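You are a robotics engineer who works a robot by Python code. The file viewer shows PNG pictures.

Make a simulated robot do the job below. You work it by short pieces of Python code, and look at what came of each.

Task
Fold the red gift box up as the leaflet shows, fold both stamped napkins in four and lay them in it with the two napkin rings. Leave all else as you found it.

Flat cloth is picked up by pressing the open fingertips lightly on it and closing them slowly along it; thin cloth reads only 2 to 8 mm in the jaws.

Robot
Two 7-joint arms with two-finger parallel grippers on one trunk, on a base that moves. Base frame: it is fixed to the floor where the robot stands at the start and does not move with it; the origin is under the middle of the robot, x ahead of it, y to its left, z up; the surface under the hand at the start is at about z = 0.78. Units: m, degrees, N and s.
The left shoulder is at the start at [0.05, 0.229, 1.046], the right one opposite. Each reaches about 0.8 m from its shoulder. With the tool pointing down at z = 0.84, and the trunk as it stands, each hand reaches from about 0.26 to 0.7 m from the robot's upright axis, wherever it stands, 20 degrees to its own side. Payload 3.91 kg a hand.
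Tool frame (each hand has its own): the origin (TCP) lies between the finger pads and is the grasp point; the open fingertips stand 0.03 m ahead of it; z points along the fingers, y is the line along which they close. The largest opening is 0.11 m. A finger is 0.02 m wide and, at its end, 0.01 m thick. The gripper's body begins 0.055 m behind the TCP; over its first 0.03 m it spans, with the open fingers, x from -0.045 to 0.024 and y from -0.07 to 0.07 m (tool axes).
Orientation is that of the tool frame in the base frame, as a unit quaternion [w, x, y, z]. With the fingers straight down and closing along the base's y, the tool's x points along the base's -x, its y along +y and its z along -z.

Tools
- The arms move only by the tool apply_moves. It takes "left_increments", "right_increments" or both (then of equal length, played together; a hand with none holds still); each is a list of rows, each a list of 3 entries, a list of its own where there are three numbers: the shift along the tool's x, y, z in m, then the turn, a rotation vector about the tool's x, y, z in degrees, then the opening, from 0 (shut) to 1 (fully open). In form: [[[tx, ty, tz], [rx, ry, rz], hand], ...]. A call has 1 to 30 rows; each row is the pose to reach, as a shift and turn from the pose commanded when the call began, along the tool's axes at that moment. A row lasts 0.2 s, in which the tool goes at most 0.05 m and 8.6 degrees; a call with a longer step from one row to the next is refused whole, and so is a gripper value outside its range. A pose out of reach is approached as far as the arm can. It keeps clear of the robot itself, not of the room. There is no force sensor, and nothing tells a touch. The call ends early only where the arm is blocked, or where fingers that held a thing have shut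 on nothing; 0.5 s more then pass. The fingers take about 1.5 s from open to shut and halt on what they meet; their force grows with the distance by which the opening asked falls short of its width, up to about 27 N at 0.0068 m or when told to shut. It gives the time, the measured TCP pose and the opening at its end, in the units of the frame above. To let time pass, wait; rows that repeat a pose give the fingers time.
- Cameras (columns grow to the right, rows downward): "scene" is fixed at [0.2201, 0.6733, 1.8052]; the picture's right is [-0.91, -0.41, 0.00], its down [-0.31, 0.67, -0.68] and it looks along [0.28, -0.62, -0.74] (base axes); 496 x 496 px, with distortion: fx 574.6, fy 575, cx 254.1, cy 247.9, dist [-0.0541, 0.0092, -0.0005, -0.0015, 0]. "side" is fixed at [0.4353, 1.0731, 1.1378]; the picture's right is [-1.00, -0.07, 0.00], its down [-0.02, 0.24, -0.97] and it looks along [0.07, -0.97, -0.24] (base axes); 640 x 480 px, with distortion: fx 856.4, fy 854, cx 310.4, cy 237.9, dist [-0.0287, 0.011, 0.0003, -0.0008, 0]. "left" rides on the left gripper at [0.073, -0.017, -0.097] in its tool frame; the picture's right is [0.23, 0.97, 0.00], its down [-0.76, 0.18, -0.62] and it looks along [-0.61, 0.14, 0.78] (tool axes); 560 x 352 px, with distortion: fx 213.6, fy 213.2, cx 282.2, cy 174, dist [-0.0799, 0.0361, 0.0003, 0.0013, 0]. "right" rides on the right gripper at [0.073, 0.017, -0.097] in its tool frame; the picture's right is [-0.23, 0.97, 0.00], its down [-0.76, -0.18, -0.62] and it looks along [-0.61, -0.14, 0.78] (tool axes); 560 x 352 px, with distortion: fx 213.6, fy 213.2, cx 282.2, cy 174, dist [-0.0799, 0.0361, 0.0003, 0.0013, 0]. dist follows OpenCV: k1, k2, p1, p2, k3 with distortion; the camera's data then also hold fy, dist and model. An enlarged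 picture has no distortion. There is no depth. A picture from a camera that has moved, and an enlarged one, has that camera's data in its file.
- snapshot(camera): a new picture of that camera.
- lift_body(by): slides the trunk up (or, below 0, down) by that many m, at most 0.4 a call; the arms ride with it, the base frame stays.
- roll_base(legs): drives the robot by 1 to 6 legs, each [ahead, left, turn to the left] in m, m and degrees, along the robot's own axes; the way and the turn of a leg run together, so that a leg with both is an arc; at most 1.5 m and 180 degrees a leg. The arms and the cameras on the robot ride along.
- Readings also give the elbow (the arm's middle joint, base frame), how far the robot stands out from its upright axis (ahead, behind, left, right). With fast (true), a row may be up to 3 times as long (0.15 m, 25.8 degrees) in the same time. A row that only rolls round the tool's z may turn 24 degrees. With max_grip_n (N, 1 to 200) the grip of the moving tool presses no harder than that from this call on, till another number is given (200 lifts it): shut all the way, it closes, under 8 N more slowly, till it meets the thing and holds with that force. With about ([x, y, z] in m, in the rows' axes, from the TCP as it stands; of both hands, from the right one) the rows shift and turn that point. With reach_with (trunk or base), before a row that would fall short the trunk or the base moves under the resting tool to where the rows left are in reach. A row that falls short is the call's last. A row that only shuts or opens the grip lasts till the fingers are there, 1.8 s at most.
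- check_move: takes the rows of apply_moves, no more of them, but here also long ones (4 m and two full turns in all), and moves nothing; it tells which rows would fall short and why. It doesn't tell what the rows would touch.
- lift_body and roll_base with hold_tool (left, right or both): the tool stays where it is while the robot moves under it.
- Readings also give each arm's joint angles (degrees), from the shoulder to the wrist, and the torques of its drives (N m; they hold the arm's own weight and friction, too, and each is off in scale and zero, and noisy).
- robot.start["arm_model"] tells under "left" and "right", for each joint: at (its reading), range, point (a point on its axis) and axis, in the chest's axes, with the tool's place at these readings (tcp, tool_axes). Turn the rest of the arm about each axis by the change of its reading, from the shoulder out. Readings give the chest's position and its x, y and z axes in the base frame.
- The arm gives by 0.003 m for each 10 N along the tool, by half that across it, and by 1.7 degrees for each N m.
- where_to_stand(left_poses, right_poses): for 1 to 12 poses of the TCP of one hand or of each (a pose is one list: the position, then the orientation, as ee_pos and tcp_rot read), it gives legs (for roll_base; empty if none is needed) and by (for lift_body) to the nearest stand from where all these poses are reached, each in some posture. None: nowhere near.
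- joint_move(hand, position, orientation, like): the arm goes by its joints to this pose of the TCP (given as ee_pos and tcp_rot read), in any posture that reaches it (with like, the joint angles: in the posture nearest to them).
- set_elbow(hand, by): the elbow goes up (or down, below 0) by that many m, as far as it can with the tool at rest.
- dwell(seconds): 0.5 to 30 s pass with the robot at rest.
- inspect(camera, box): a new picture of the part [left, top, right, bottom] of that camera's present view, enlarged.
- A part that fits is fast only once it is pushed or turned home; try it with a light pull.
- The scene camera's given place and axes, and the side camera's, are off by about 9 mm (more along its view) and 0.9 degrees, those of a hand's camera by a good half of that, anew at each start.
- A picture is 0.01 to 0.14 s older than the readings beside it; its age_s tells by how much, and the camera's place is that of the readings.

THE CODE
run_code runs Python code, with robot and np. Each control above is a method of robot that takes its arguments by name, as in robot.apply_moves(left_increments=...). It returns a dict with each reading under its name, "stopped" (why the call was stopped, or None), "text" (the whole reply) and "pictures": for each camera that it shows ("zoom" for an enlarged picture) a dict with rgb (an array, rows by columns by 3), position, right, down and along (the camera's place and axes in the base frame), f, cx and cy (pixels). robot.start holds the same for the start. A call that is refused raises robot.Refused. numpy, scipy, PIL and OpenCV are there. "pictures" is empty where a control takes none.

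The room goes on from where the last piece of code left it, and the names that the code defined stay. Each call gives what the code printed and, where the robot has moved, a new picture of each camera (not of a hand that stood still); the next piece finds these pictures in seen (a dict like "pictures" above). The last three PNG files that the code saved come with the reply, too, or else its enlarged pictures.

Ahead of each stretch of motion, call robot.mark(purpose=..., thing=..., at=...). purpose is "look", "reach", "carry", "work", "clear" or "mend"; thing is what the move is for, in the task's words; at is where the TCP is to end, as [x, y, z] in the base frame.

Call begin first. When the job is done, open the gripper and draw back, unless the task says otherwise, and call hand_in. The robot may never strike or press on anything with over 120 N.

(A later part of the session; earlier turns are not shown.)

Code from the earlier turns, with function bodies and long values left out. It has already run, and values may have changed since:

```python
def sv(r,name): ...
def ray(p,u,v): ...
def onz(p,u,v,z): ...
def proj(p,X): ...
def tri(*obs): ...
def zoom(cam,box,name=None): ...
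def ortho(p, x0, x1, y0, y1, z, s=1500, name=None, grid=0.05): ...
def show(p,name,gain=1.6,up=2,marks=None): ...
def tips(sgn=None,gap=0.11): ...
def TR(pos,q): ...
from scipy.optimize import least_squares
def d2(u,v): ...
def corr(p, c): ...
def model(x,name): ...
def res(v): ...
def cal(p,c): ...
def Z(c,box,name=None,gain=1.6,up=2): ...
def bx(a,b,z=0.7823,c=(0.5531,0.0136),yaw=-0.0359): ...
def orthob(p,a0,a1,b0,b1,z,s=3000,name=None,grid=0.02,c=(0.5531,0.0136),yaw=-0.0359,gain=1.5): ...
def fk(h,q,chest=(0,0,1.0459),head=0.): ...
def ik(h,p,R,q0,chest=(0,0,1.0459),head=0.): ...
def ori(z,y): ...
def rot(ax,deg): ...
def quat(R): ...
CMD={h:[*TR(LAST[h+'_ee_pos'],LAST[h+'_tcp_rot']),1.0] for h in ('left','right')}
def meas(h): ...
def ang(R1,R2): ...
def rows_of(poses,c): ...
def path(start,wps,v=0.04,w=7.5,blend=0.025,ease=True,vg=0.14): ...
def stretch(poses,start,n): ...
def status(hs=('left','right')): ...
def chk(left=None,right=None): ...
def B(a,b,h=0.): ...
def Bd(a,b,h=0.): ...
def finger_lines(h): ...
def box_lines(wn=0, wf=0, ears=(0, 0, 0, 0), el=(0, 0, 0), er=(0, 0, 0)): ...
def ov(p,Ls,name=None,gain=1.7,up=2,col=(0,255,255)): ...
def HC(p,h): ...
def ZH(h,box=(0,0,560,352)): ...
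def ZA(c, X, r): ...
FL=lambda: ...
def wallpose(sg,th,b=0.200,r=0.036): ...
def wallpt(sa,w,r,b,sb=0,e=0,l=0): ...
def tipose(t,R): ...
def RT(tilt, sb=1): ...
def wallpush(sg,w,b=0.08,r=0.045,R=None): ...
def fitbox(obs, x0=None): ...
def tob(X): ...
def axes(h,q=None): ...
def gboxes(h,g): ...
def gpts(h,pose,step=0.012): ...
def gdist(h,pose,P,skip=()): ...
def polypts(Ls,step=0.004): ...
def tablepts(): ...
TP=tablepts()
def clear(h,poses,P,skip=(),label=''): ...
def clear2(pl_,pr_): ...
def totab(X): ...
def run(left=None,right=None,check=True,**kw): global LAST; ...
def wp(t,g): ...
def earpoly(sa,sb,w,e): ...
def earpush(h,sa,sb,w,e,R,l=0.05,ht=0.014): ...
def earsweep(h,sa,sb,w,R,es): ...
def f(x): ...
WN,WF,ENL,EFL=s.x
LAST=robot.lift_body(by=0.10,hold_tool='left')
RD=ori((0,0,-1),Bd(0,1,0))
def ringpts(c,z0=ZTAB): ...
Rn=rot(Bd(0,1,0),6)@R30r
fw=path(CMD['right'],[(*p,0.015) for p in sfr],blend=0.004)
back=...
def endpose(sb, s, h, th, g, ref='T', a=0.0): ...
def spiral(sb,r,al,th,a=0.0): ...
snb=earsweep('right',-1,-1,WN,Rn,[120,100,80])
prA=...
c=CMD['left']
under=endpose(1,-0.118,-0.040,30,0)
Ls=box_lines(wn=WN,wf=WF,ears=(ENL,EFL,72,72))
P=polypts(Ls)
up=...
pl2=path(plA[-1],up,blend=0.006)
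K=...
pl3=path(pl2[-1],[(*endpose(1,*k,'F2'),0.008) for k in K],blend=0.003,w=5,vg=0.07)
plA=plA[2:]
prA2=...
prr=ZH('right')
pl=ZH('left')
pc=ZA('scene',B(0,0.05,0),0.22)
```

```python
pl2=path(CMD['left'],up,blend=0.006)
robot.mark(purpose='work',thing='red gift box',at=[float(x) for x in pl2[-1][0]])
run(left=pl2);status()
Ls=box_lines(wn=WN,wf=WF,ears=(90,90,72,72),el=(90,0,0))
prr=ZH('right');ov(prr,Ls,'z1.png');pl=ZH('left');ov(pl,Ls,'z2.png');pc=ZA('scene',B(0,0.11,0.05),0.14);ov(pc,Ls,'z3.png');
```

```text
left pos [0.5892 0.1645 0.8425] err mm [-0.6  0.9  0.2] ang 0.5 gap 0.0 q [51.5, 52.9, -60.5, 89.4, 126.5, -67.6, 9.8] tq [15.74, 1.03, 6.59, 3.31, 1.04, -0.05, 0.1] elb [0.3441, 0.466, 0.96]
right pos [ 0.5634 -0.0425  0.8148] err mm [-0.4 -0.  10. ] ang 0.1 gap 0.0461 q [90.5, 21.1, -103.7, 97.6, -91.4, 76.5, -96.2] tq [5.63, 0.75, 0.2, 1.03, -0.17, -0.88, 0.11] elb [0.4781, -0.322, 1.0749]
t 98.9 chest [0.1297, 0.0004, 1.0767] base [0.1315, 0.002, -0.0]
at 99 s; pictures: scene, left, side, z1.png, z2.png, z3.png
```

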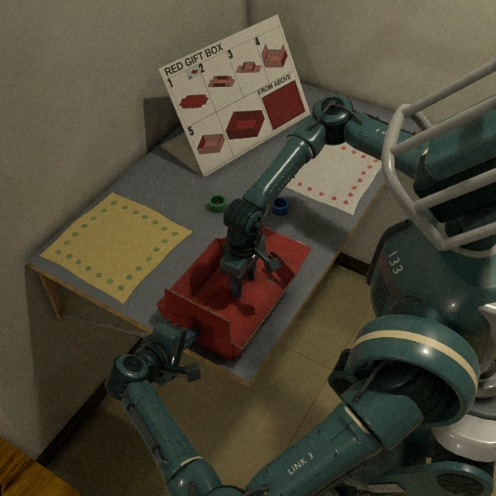

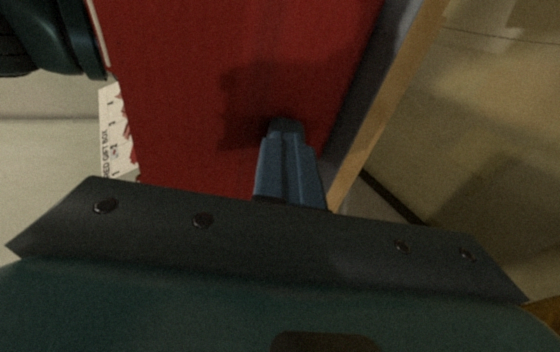

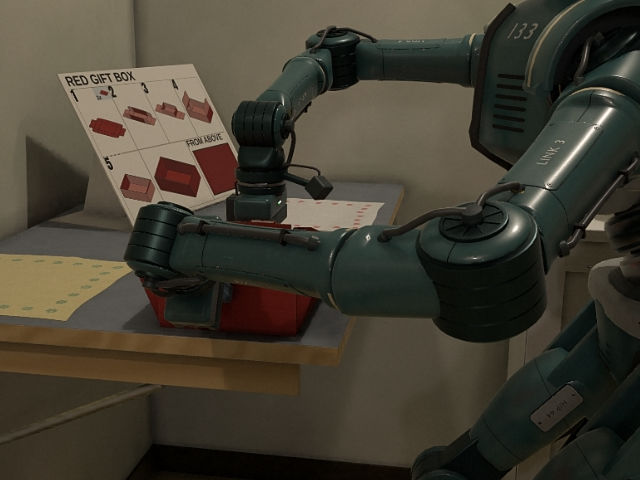

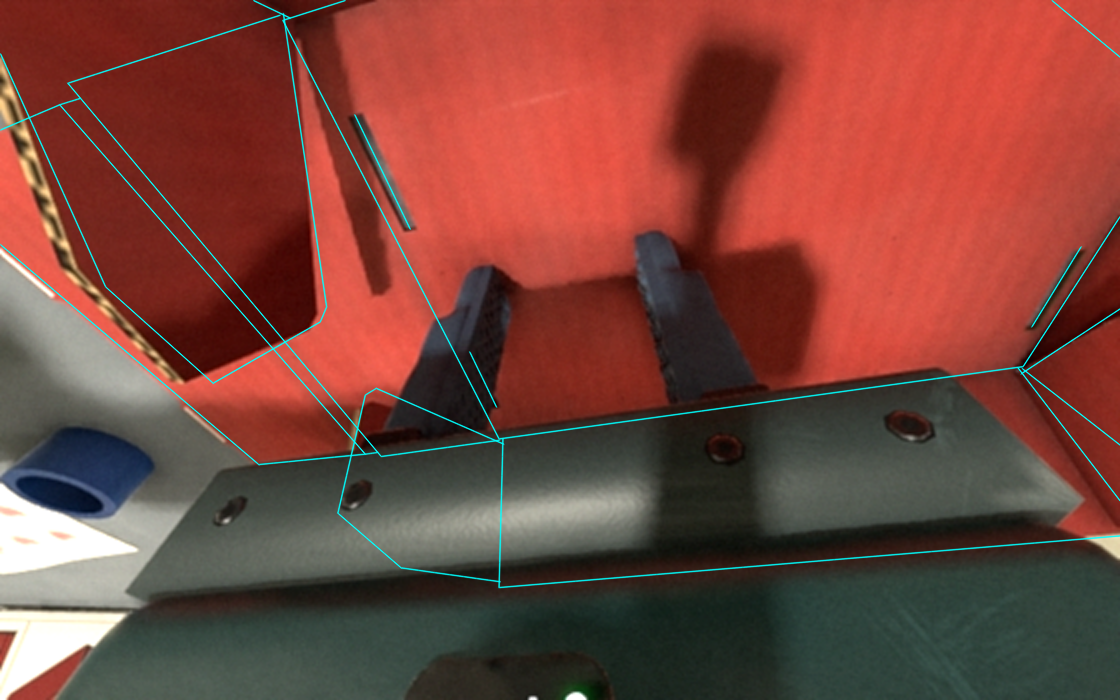

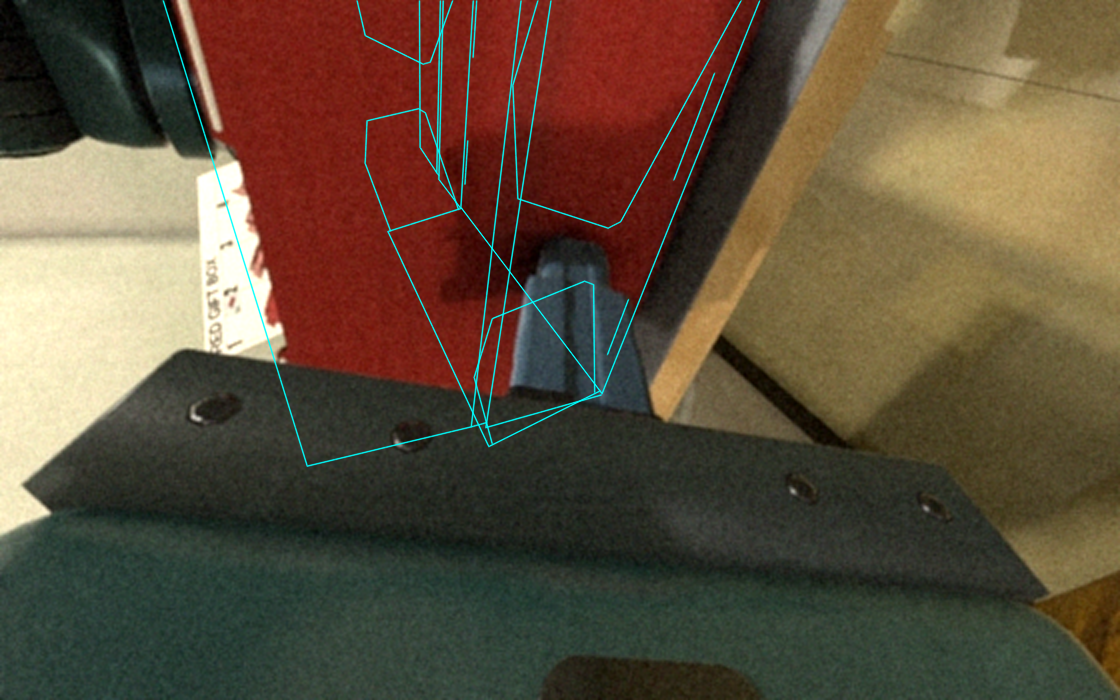

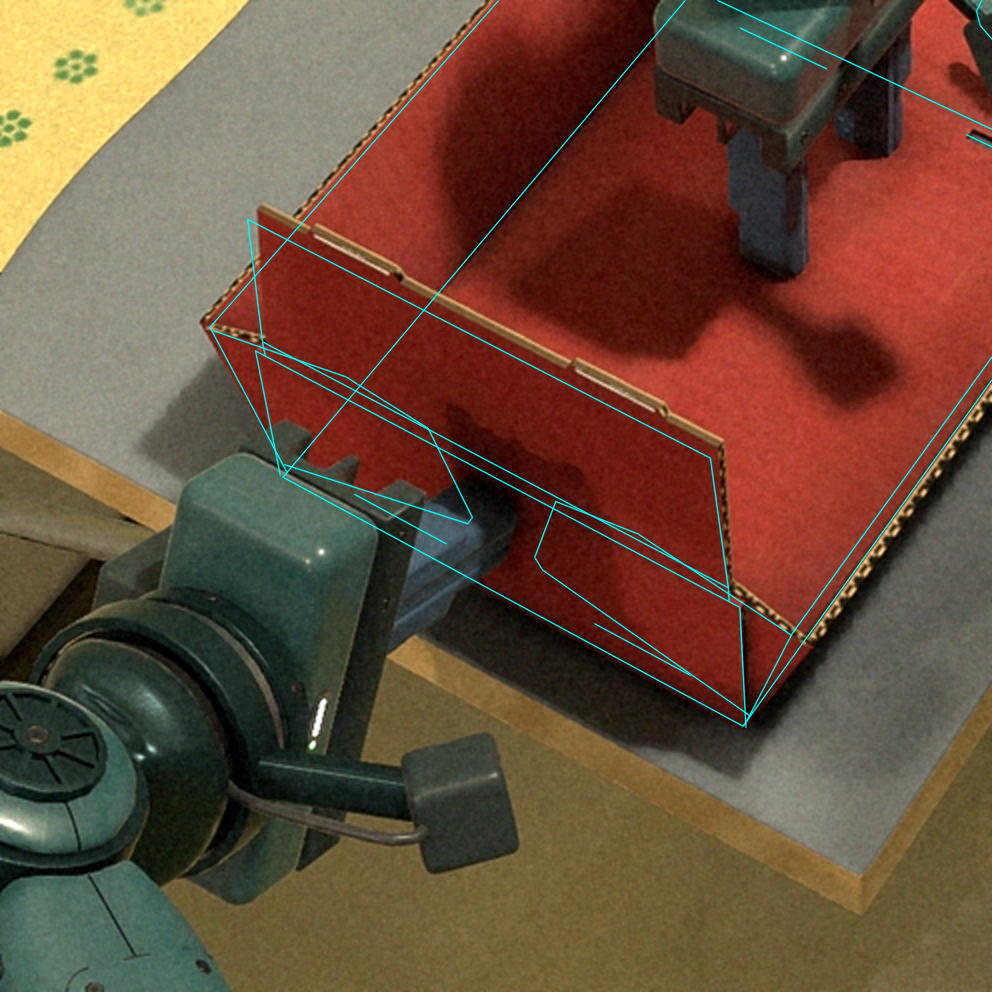

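```python
pl3=path(CMD['left'],[(*endpose(1,*k,'F2'),0.008) for k in K[:4]],blend=0.003,w=5,vg=0.07)
robot.mark(purpose='work',thing='red gift box',at=[float(x) for x in pl3[-1][0]])
run(left=pl3);status()
Ls=box_lines(wn=84,wf=84,ears=(90,90,72,72),el=(90,50,47))
prr=ZH('right',(330,20,560,290));ov(prr,Ls,'z1.png');pl=ZH('left');ov(pl,Ls,'z2.png');pc=ZA('scene',B(0,0.11,0.05),0.14);ov(pc,Ls,'z3.png');
```

```text
left pos [0.5838 0.12   0.8684] err mm [-0.4  0.5  5.4] ang 1.0 gap 0.0508 q [75.5, 43.2, -76.7, 102.3, 93.2, -79.1, 49.8] tq [12.66, -0.75, 3.38, 1.32, 0.36, -0.26, 0.05] elb [0.4129, 0.4281, 1.021]
right pos [ 0.5634 -0.0422  0.8148] err mm [-0.4  0.3 10. ] ang 0.2 gap 0.0461 q [90.6, 21.0, -103.7, 97.6, -91.4, 76.5, -96.2] tq [5.82, 0.78, -0.04, 1.2, 0.04, -0.52, 0.14] elb [0.478, -0.322, 1.0741]
t 102.3 chest [0.1293, 0.0001, 1.0759] base [0.1315, 0.002, -0.0]
at 102 s; pictures: scene, left, side, z1.png, z2.png, z3.png
```

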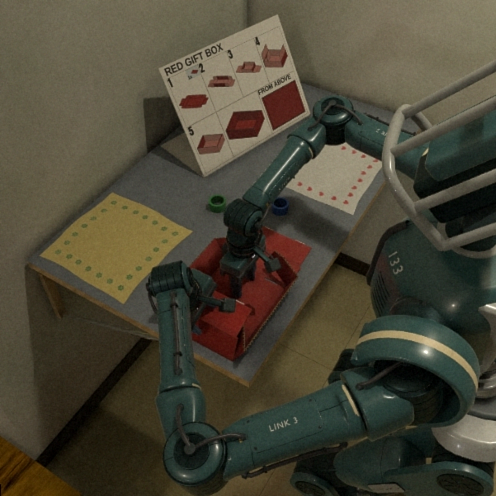

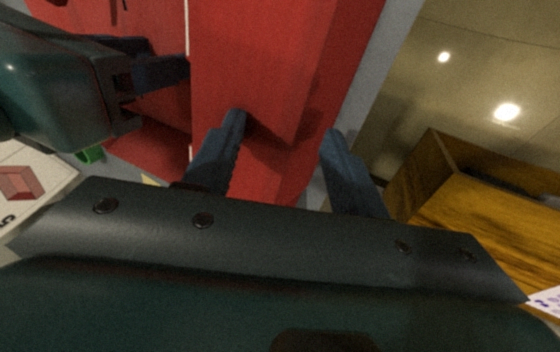

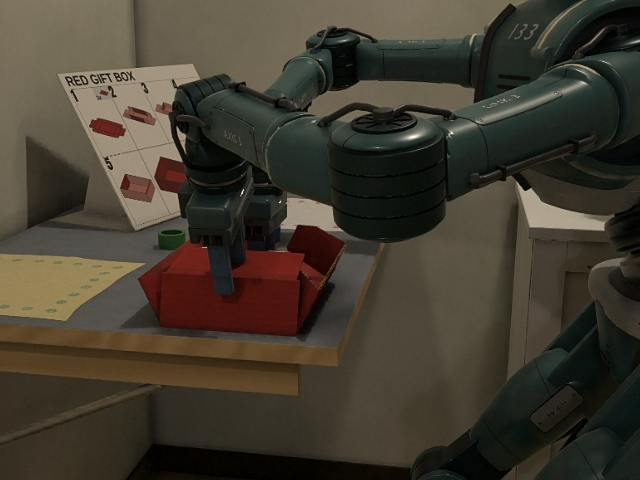

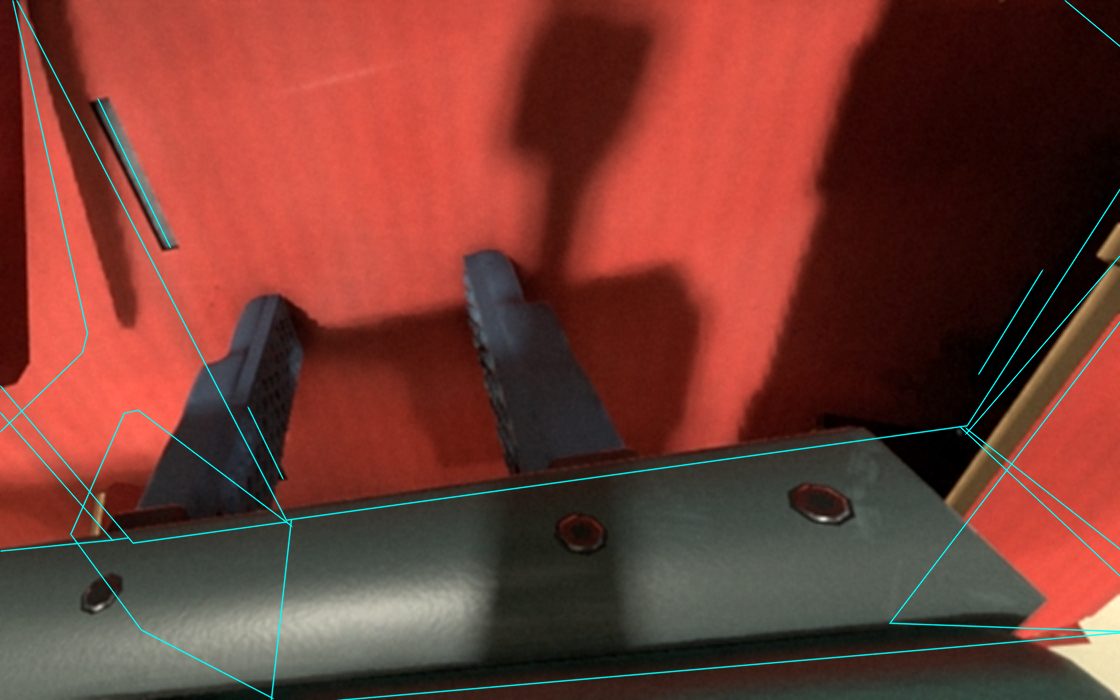

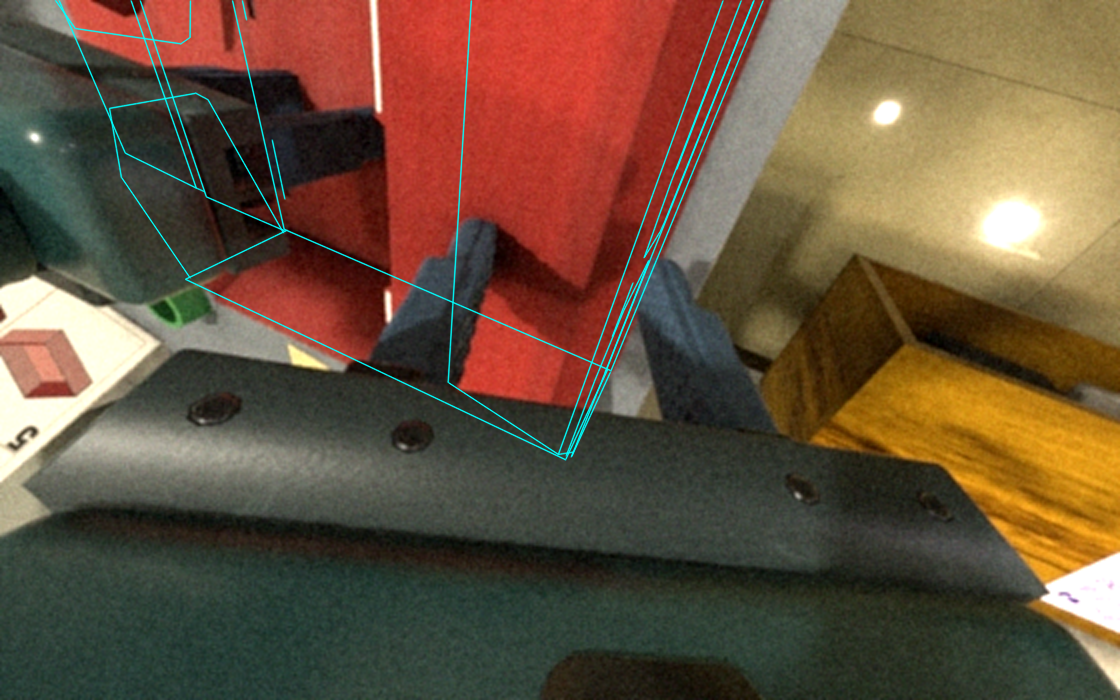

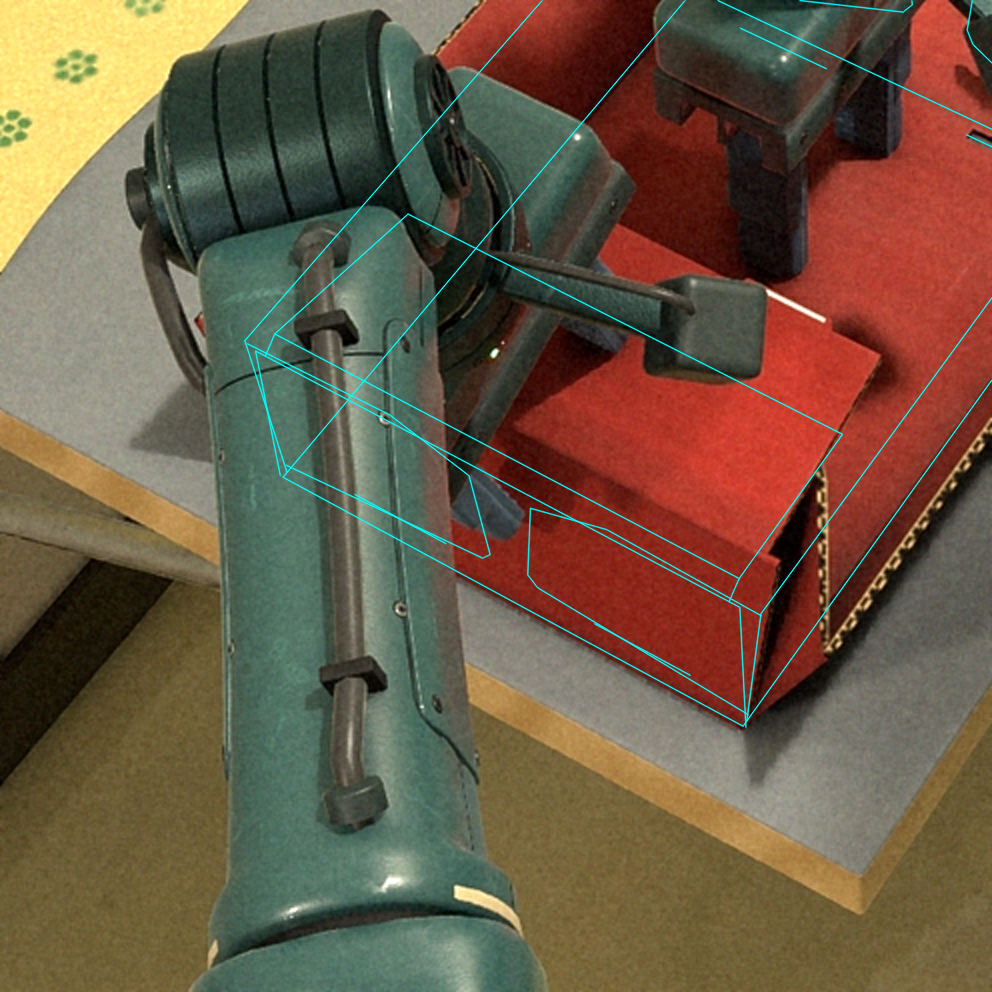

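```python
ps=Z('side',[125,200,365,380]);ov(ps,[],'z1.png',gain=2.0);pc=ZA('scene',B(-0.06,0.09,0.05),0.07);ov(pc,[],'z2.png',gain=2.2);prr=ZH('right');ov(prr,[],'z3.png',gain=2.6);
```

```text
at 102 s; pictures: z1.png, z2.png, z3.png
```

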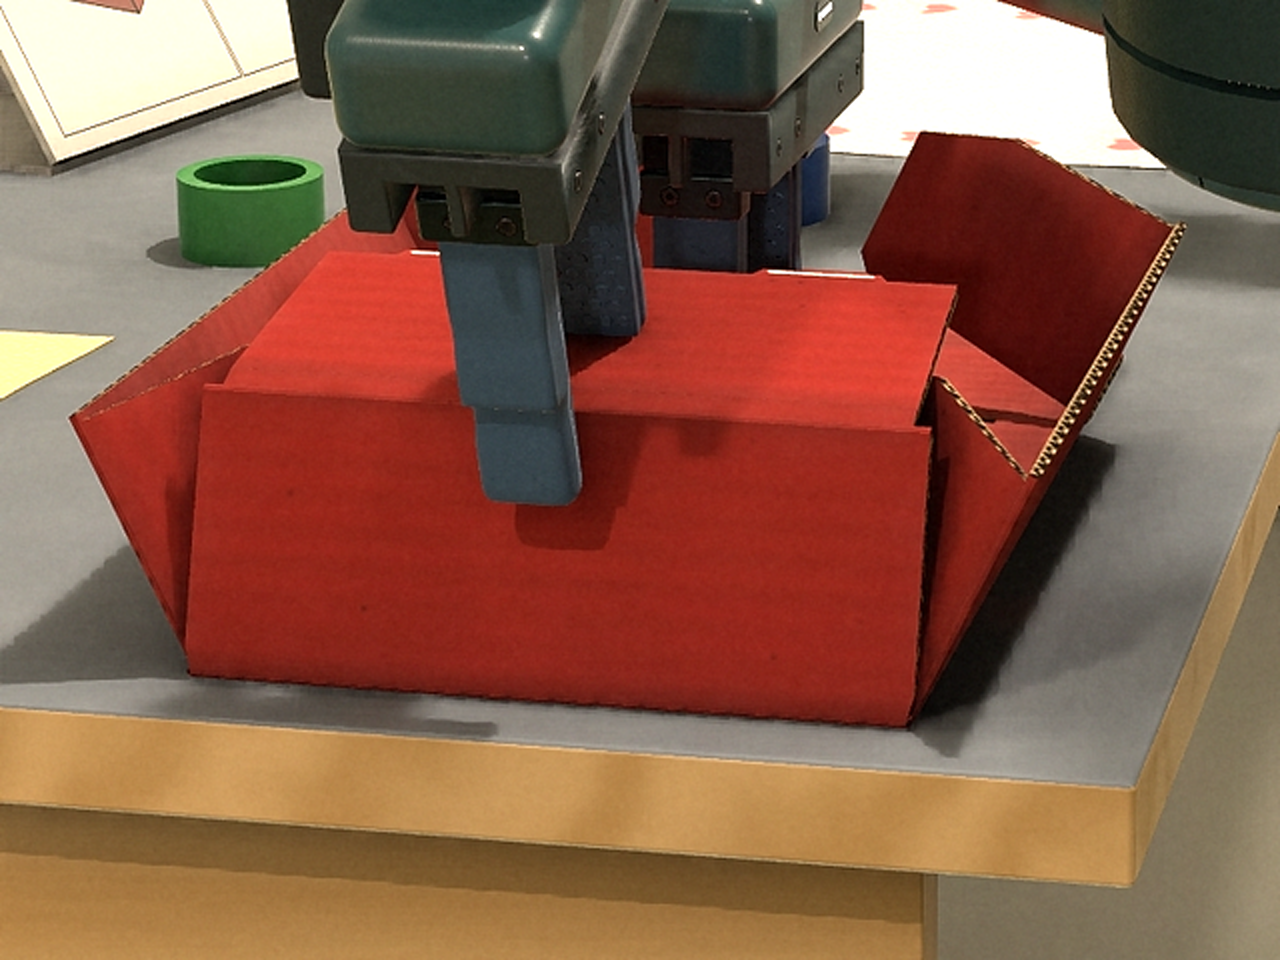

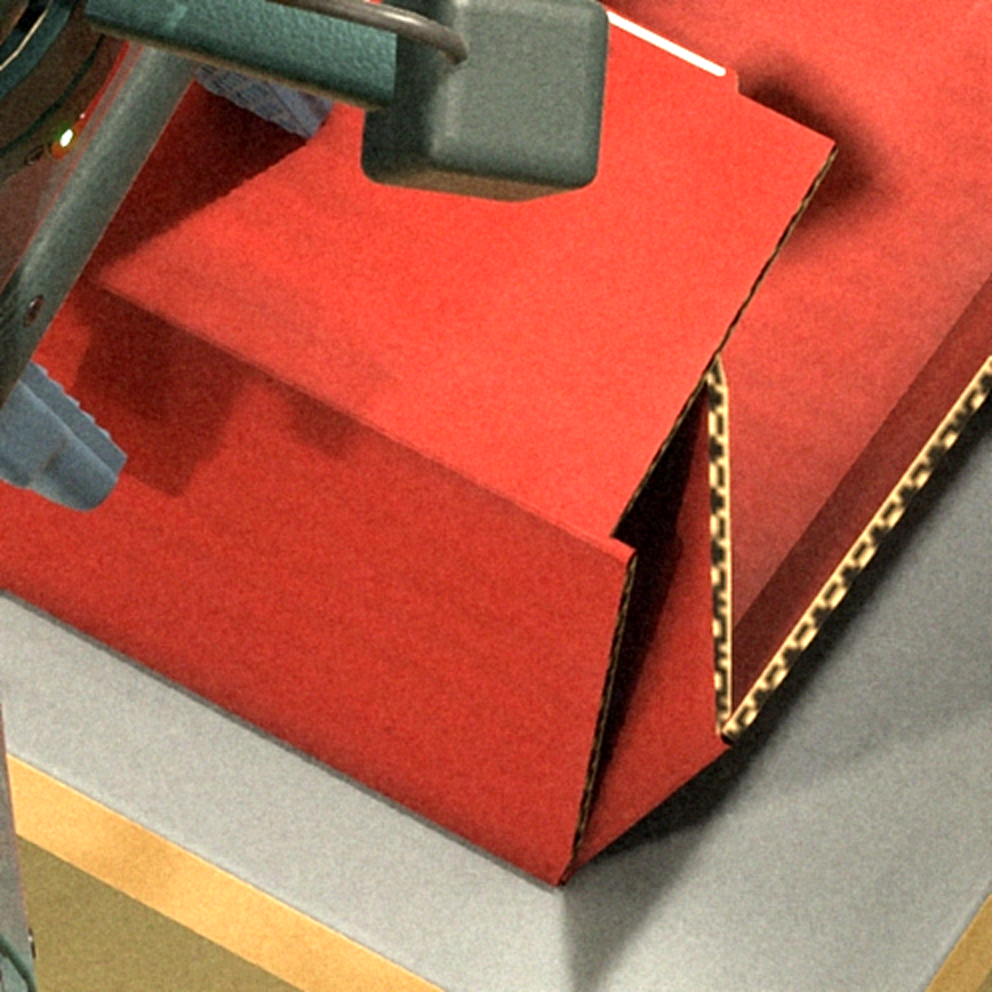

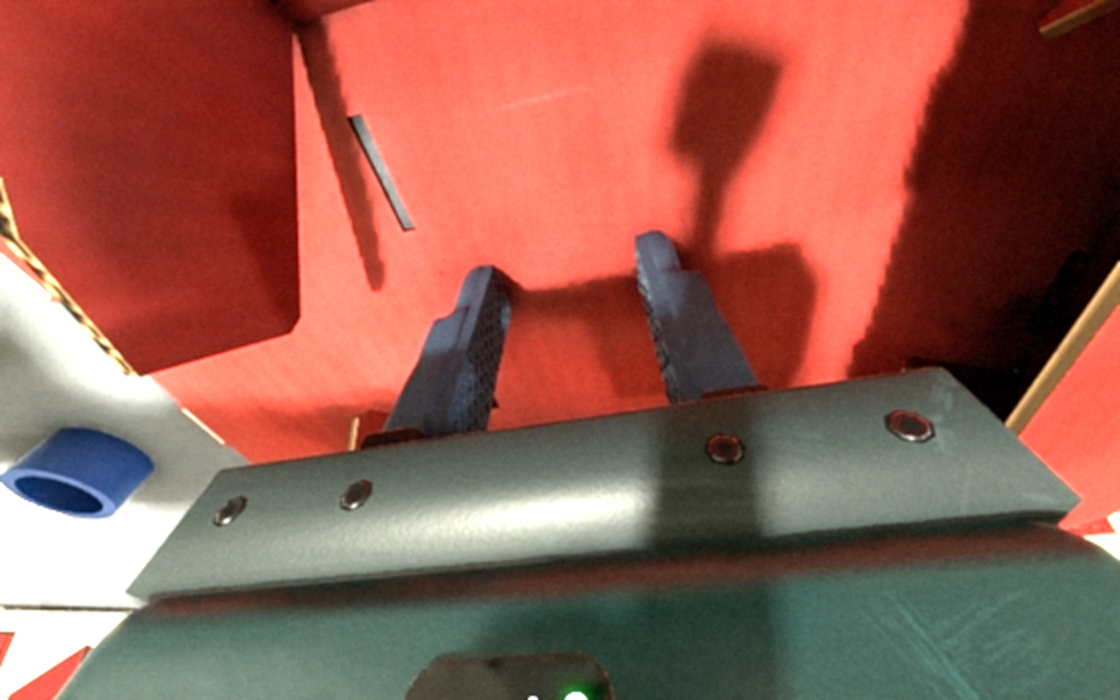

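```python
pl4=path(CMD['left'],[(*endpose(1,*k,'F2'),0.012) for k in (K[2],K[1])]+[(*endpose(1,-0.016,0.040,28,0.022,'F2'),0.012),(*spiral(1,0.054,60,30),0.012),(*spiral(1,0.056,36,30),0.012)],blend=0.004,w=6,vg=0.1)
clear('left',pl4,TP)
robot.mark(purpose='mend',thing='red gift box',at=[float(x) for x in pl4[-1][0]])
run(left=pl4);status()
Ls=box_lines(wn=68,wf=68,ears=(75,75,72,72),el=(45,10,10))
prr=ZH('right');ov(prr,Ls,'z1.png');ps=Z('side',[125,200,365,380]);ov(ps,Ls,'z2.png');pc=ZA('scene',B(0,0.03,0.05),0.2);ov(pc,Ls,'z3.png');
```

```text
min 31.5 mm row 12 / 15 tip+ at [ 0.001  0.138 -0.002]
left pos [0.5943 0.2076 0.8197] err mm [-1.   0.5 -0.5] ang 0.3 gap 0.0 q [49.4, 54.2, -59.5, 82.3, 129.3, -72.7, 1.9] tq [15.91, 3.3, 7.39, 2.28, 0.78, 0.1, 0.09] elb [0.335, 0.471, 0.9558]
right pos [ 0.5634 -0.0422  0.8148] err mm [-0.4  0.3 10. ] ang 0.2 gap 0.0461 q [90.6, 21.1, -103.7, 97.6, -91.3, 76.5, -96.2] tq [5.7, 0.66, -0.09, 0.99, -0.07, -0.51, 0.16] elb [0.478, -0.322, 1.0741]
t 105.7 chest [0.1297, 0.0001, 1.0758] base [0.1315, 0.002, -0.0]
at 106 s; pictures: scene, left, side, z1.png, z2.png, z3.png
```

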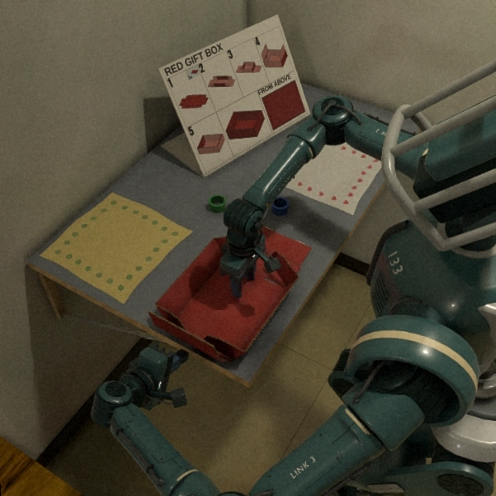

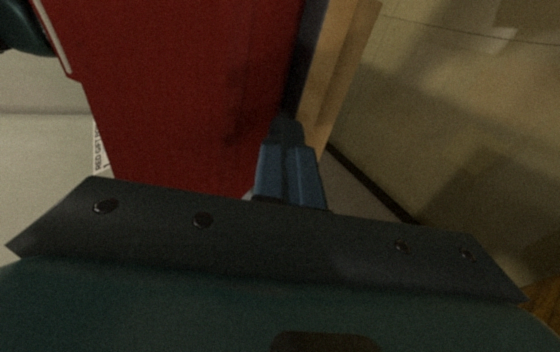

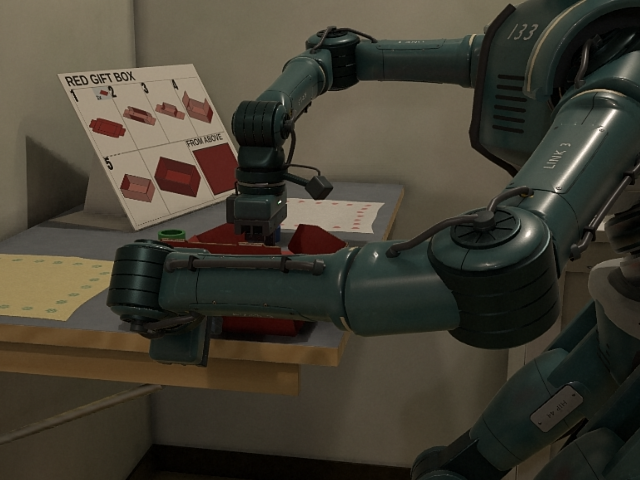

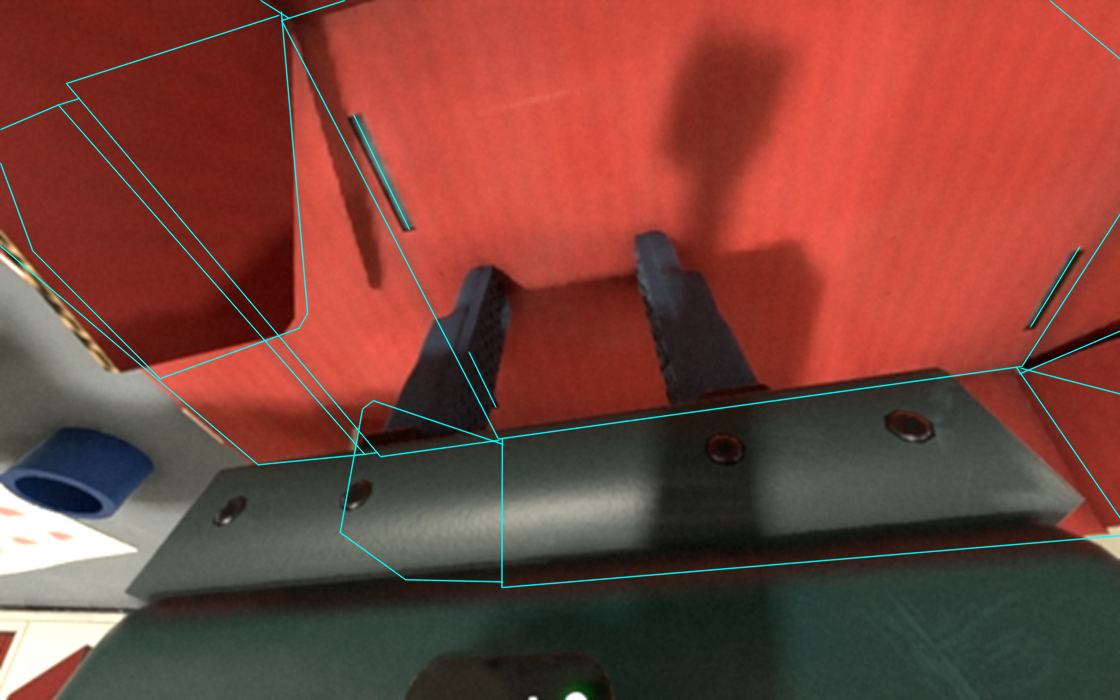

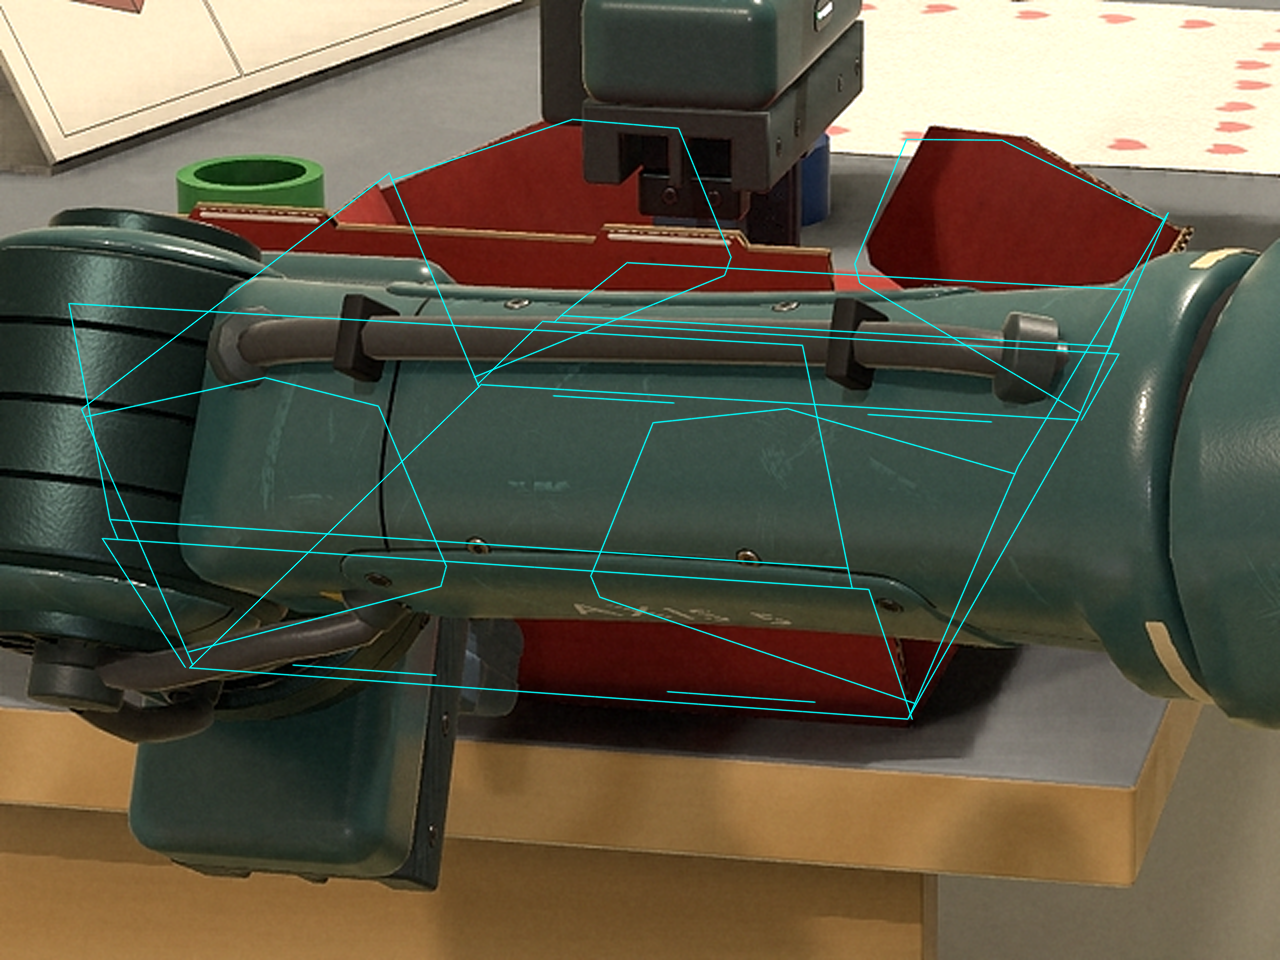

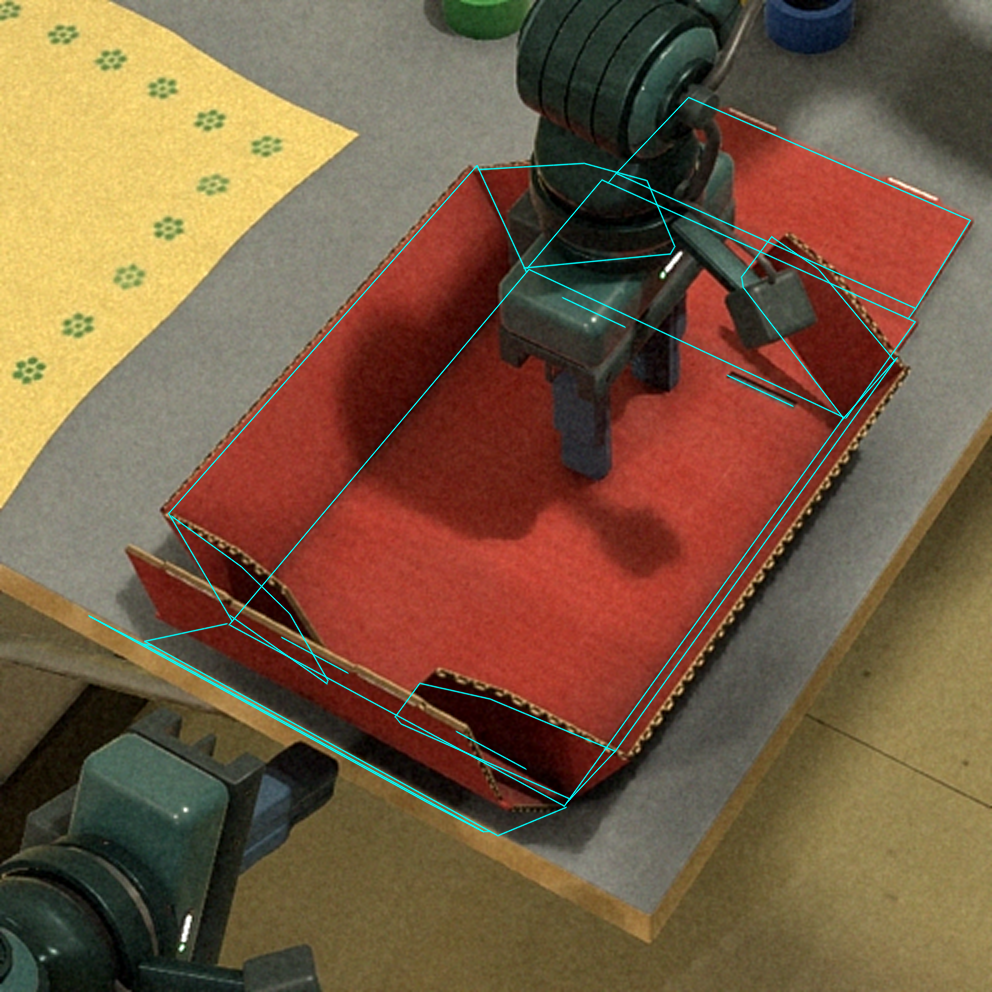

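```python
def f(x):
    return np.r_[proj(ps,wallpt(-1,x[0],.063,-.111))[0]-d2(1188,229),proj(ps,wallpt(-1,x[0],.045,0,-1,x[2],.0765))[0]-d2(931,127),proj(ps,wallpt(-1,x[0],.058,0,-1,x[2],.051))[0]-d2(1027,137),proj(prr,wallpt(-1,x[0],.045,0,-1,x[2],.0765))[0]-d2(114,370),proj(pc,wallpt(-1,x[0],.045,0,-1,x[2],.0765))[0]-d2(788,235),
     proj(pc,wallpt(-1,x[0],.063,.111))[0]-d2(626,759),proj(pc,wallpt(1,x[1],.063,.111))[0]-d2(163,511),proj(pc,wallpt(1,x[1],.063,-.111))[0]-d2(472,166),proj(prr,wallpt(1,x[1],.007,0,-1,x[3],.0765))[0]-d2(356,428)]
s=least_squares(f,[62,66,70,70]);print(s.x,s.fun.round(1));WN,WF,ENR,EFR=s.x
for w in (WN,WF,75,82,90):
    print(round(w),[tob(wallpt(1,w,np.interp(l,[.051,.0765],[.058,.045]),0,-1,71,l)).round(4) for l in (.051,.058,.066,.0765)])
for sg in (1,-1):
    Rk=rot([0,0,1],sg*90)@RD;q,e,ea=ik('right',B(0,-0.13,0.11),Rk,np.array(LAST['right_joint angles'])+[0,0,0,0,0,0,sg*60],np.array(LAST['chest position']));print(sg,'tool x',tob(B(0,0)+Rk[:,0]).round(2),q.round(0),round(e,1))
```

```text
[62.86   63.4474 71.5124 69.1964] [-0.5 -1.2 -0.2  0.9 -0.2  0.8 -0.3 -2.9 -1.3  0.8  0.6  1.  -1.4  1.
 -1.8 -0.  -0.5 -1.5]
63 [array([ 0.0655, -0.1271,  0.0724]), array([ 0.058 , -0.1294,  0.0723]), array([ 0.0494, -0.132 ,  0.0721]), array([ 0.0382, -0.1354,  0.0718])]
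63 [array([ 0.0648, -0.1271,  0.0722]), array([ 0.0573, -0.1294,  0.072 ]), array([ 0.0487, -0.132 ,  0.0717]), array([ 0.0374, -0.1354,  0.0714])]
75 [array([ 0.0504, -0.1271,  0.0673]), array([ 0.0431, -0.1294,  0.0656]), array([ 0.0348, -0.132 ,  0.0636]), array([ 0.0238, -0.1354,  0.061 ])]
82 [array([ 0.0423, -0.1271,  0.0629]), array([ 0.0353, -0.1294,  0.0603]), array([ 0.0272, -0.132 ,  0.0573]), array([ 0.0166, -0.1354,  0.0534])]
90 [array([ 0.0338, -0.1271,  0.0568]), array([ 0.0272, -0.1294,  0.0532]), array([ 0.0196, -0.132 ,  0.0492]), array([ 0.0097, -0.1354,  0.0438])]
1 tool x [-0. -1.  0.] [ 104.   31. -105.  118.  -90.   79. -169.] 44.2
-1 tool x [-0.  1.  0.] [ 106.   33. -108.  107.  -80.   78.  -12.] 0.0
at 106 s; pictures: none, as the robot has not moved
```

```python
RK=rot([0,0,1],-90)@RD
c=CMD['right']
prA=path(c,[(c[0]+[0,0,0.03],None,0.45,0.02),(B(0,-0.068,0.125),rot([0,0,1],-22)@RD,0.6),(B(0,-0.12,0.135),rot([0,0,1],-70)@RD,0.76),(B(0,-0.1315,0.116),RK,0.765,0.02)],blend=0.02,w=8)
Ls=box_lines(wn=WN,wf=WF,ears=(80,80,ENR,EFR),el=(57,12,12));clear('right',prA[2:],polypts(Ls[5:11]))
robot.mark(purpose='reach',thing='red gift box',at=[float(x) for x in prA[-1][0]])
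run(right=prA);status(['right'])
prr=ZH('right',(130,20,430,220));ov(prr,Ls+finger_lines('right'),'z1.png');pc=ZA('scene',B(0,-0.11,0.07),0.11);ov(pc,Ls+finger_lines('right'),'z3.png');
```

```text
min 12.6 mm row 12 / 13 tip- at [-0.054 -0.13   0.073]
right pos [ 0.5553 -0.1119  0.8988] err mm [ 0.2 -0.5  0.5] ang 0.2 gap 0.0835 q [101.4, 34.5, -101.4, 107.6, -82.4, 82.7, -10.9] tq [12.19, 1.77, 5.43, 0.07, 0.0, -0.01, 0.16] elb [0.4439, -0.3881, 1.1251]
t 109.1 chest [0.131, 0.0001, 1.0761] base [0.1315, 0.002, -0.0]
at 109 s; pictures: scene, right, side, z1.png, z3.png
```

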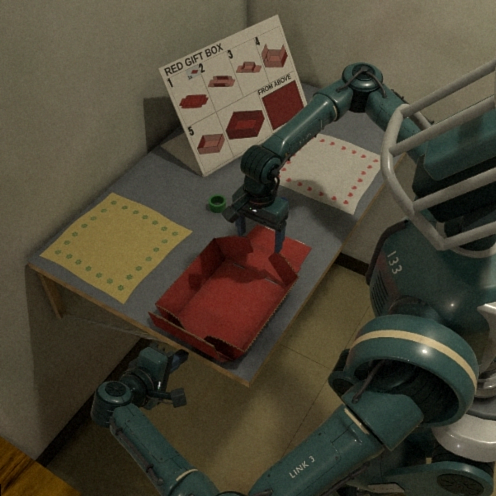

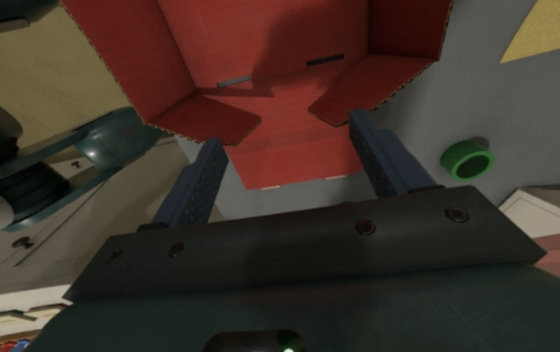

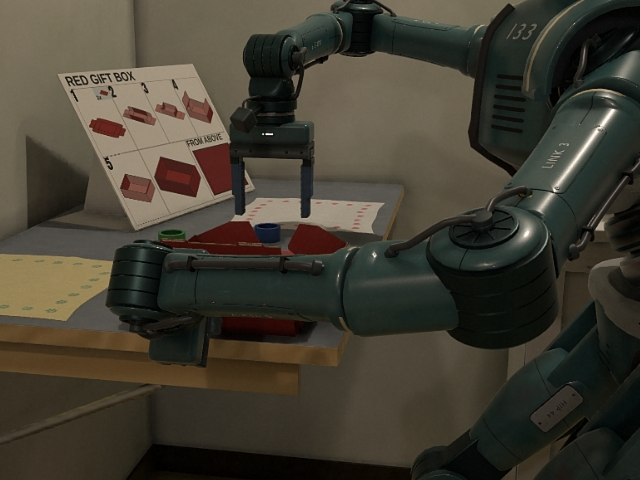

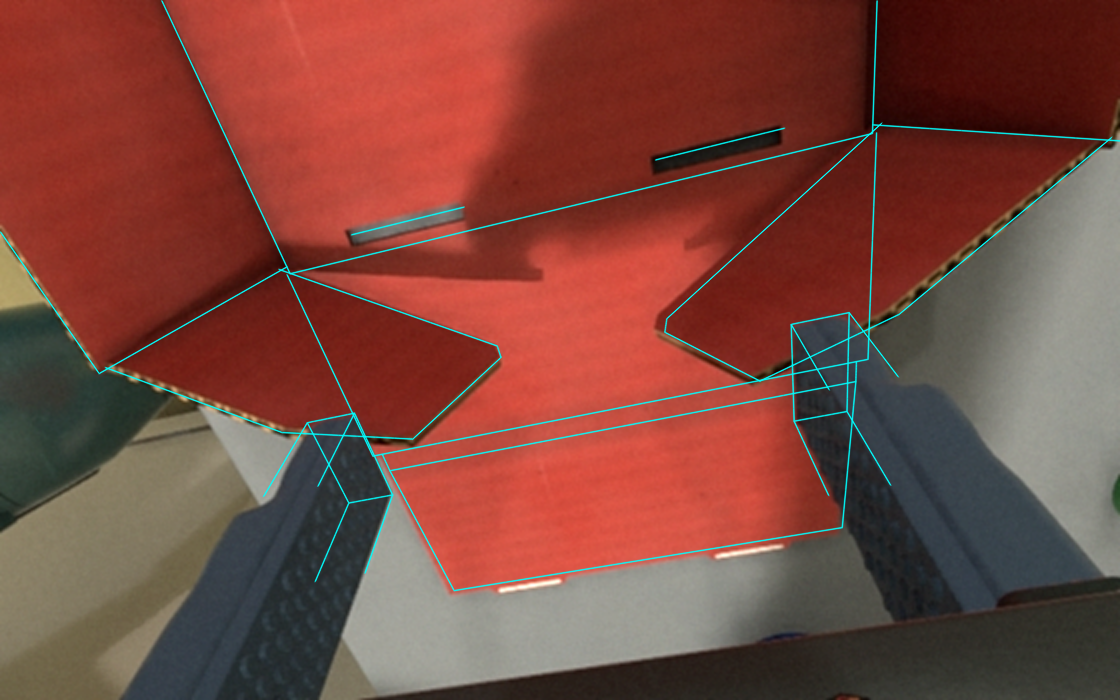

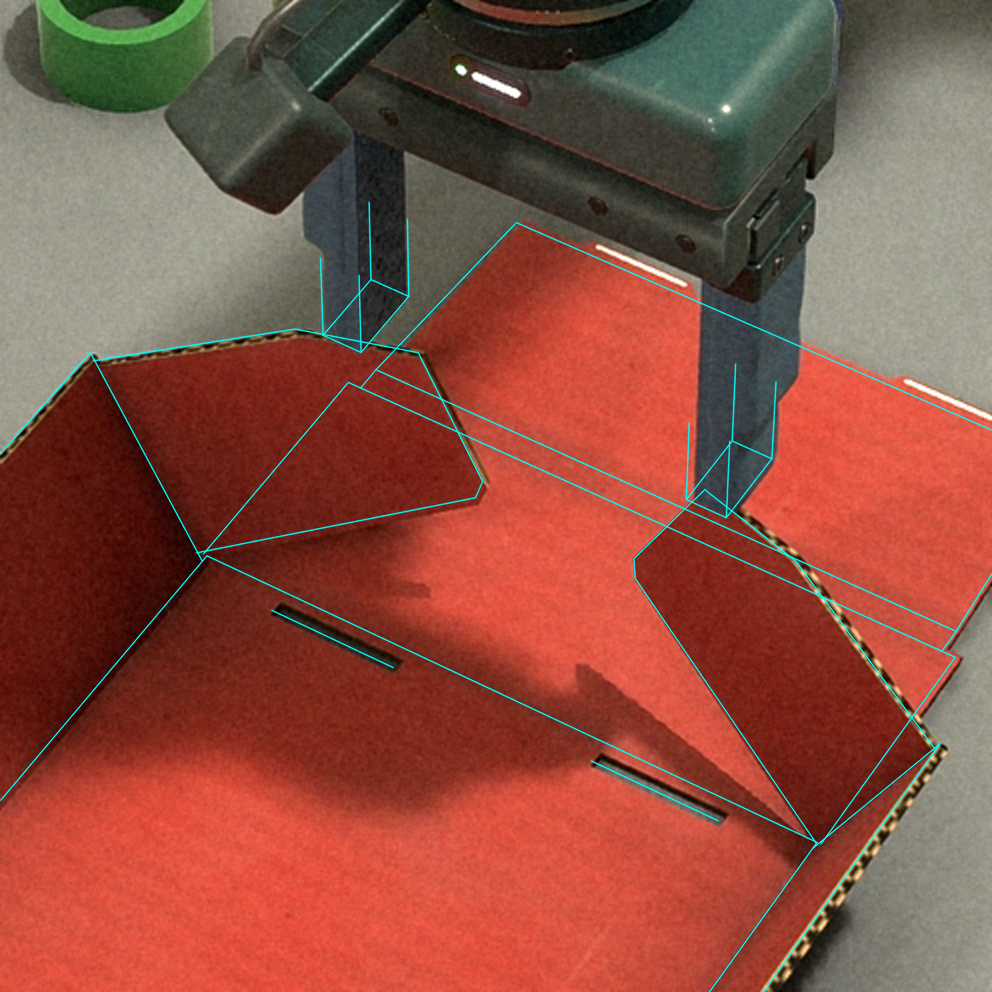

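```python
def earhold(a,h): return (B(0,-0.1312,h+0.0027+0.03),RK,2*(a-0.008)/0.11)
prA=path(CMD['right'],[(*earhold(0.0497,0.0725),0.008),(*earhold(0.043,0.068),0.004),(*earhold(0.0358,0.0636),0.004),(*earhold(0.0282,0.0575),0.004),(*earhold(0.0205,0.0497),0.004),(*earhold(0.019,0.044),0.004)],blend=0.002,vg=0.07)
robot.mark(purpose='work',thing='red gift box',at=[float(x) for x in prA[-1][0]])
run(right=prA);status(['right'])
Ls=box_lines(wn=90,wf=90,ears=(85,85,ENR,EFR),el=(57,12,12))
prr=ZH('right',(100,0,460,230));ov(prr,Ls,'z1.png');pc=ZA('scene',B(0,0.0,0.05),0.19);ov(pc,Ls,'z3.png');
```

```text
right pos [ 0.5548 -0.1126  0.8652] err mm [-0.3 -1.5  6.2] ang 0.3 gap 0.0216 q [98.7, 34.1, -104.4, 107.5, -85.8, 78.9, -10.8] tq [7.67, 0.09, 2.29, 0.86, -0.06, -0.92, 0.1] elb [0.4469, -0.386, 1.1122]
t 111.7 chest [0.1301, 0.0001, 1.076] base [0.1314, 0.002, -0.0]
at 112 s; pictures: scene, right, side, z1.png, z3.png
```

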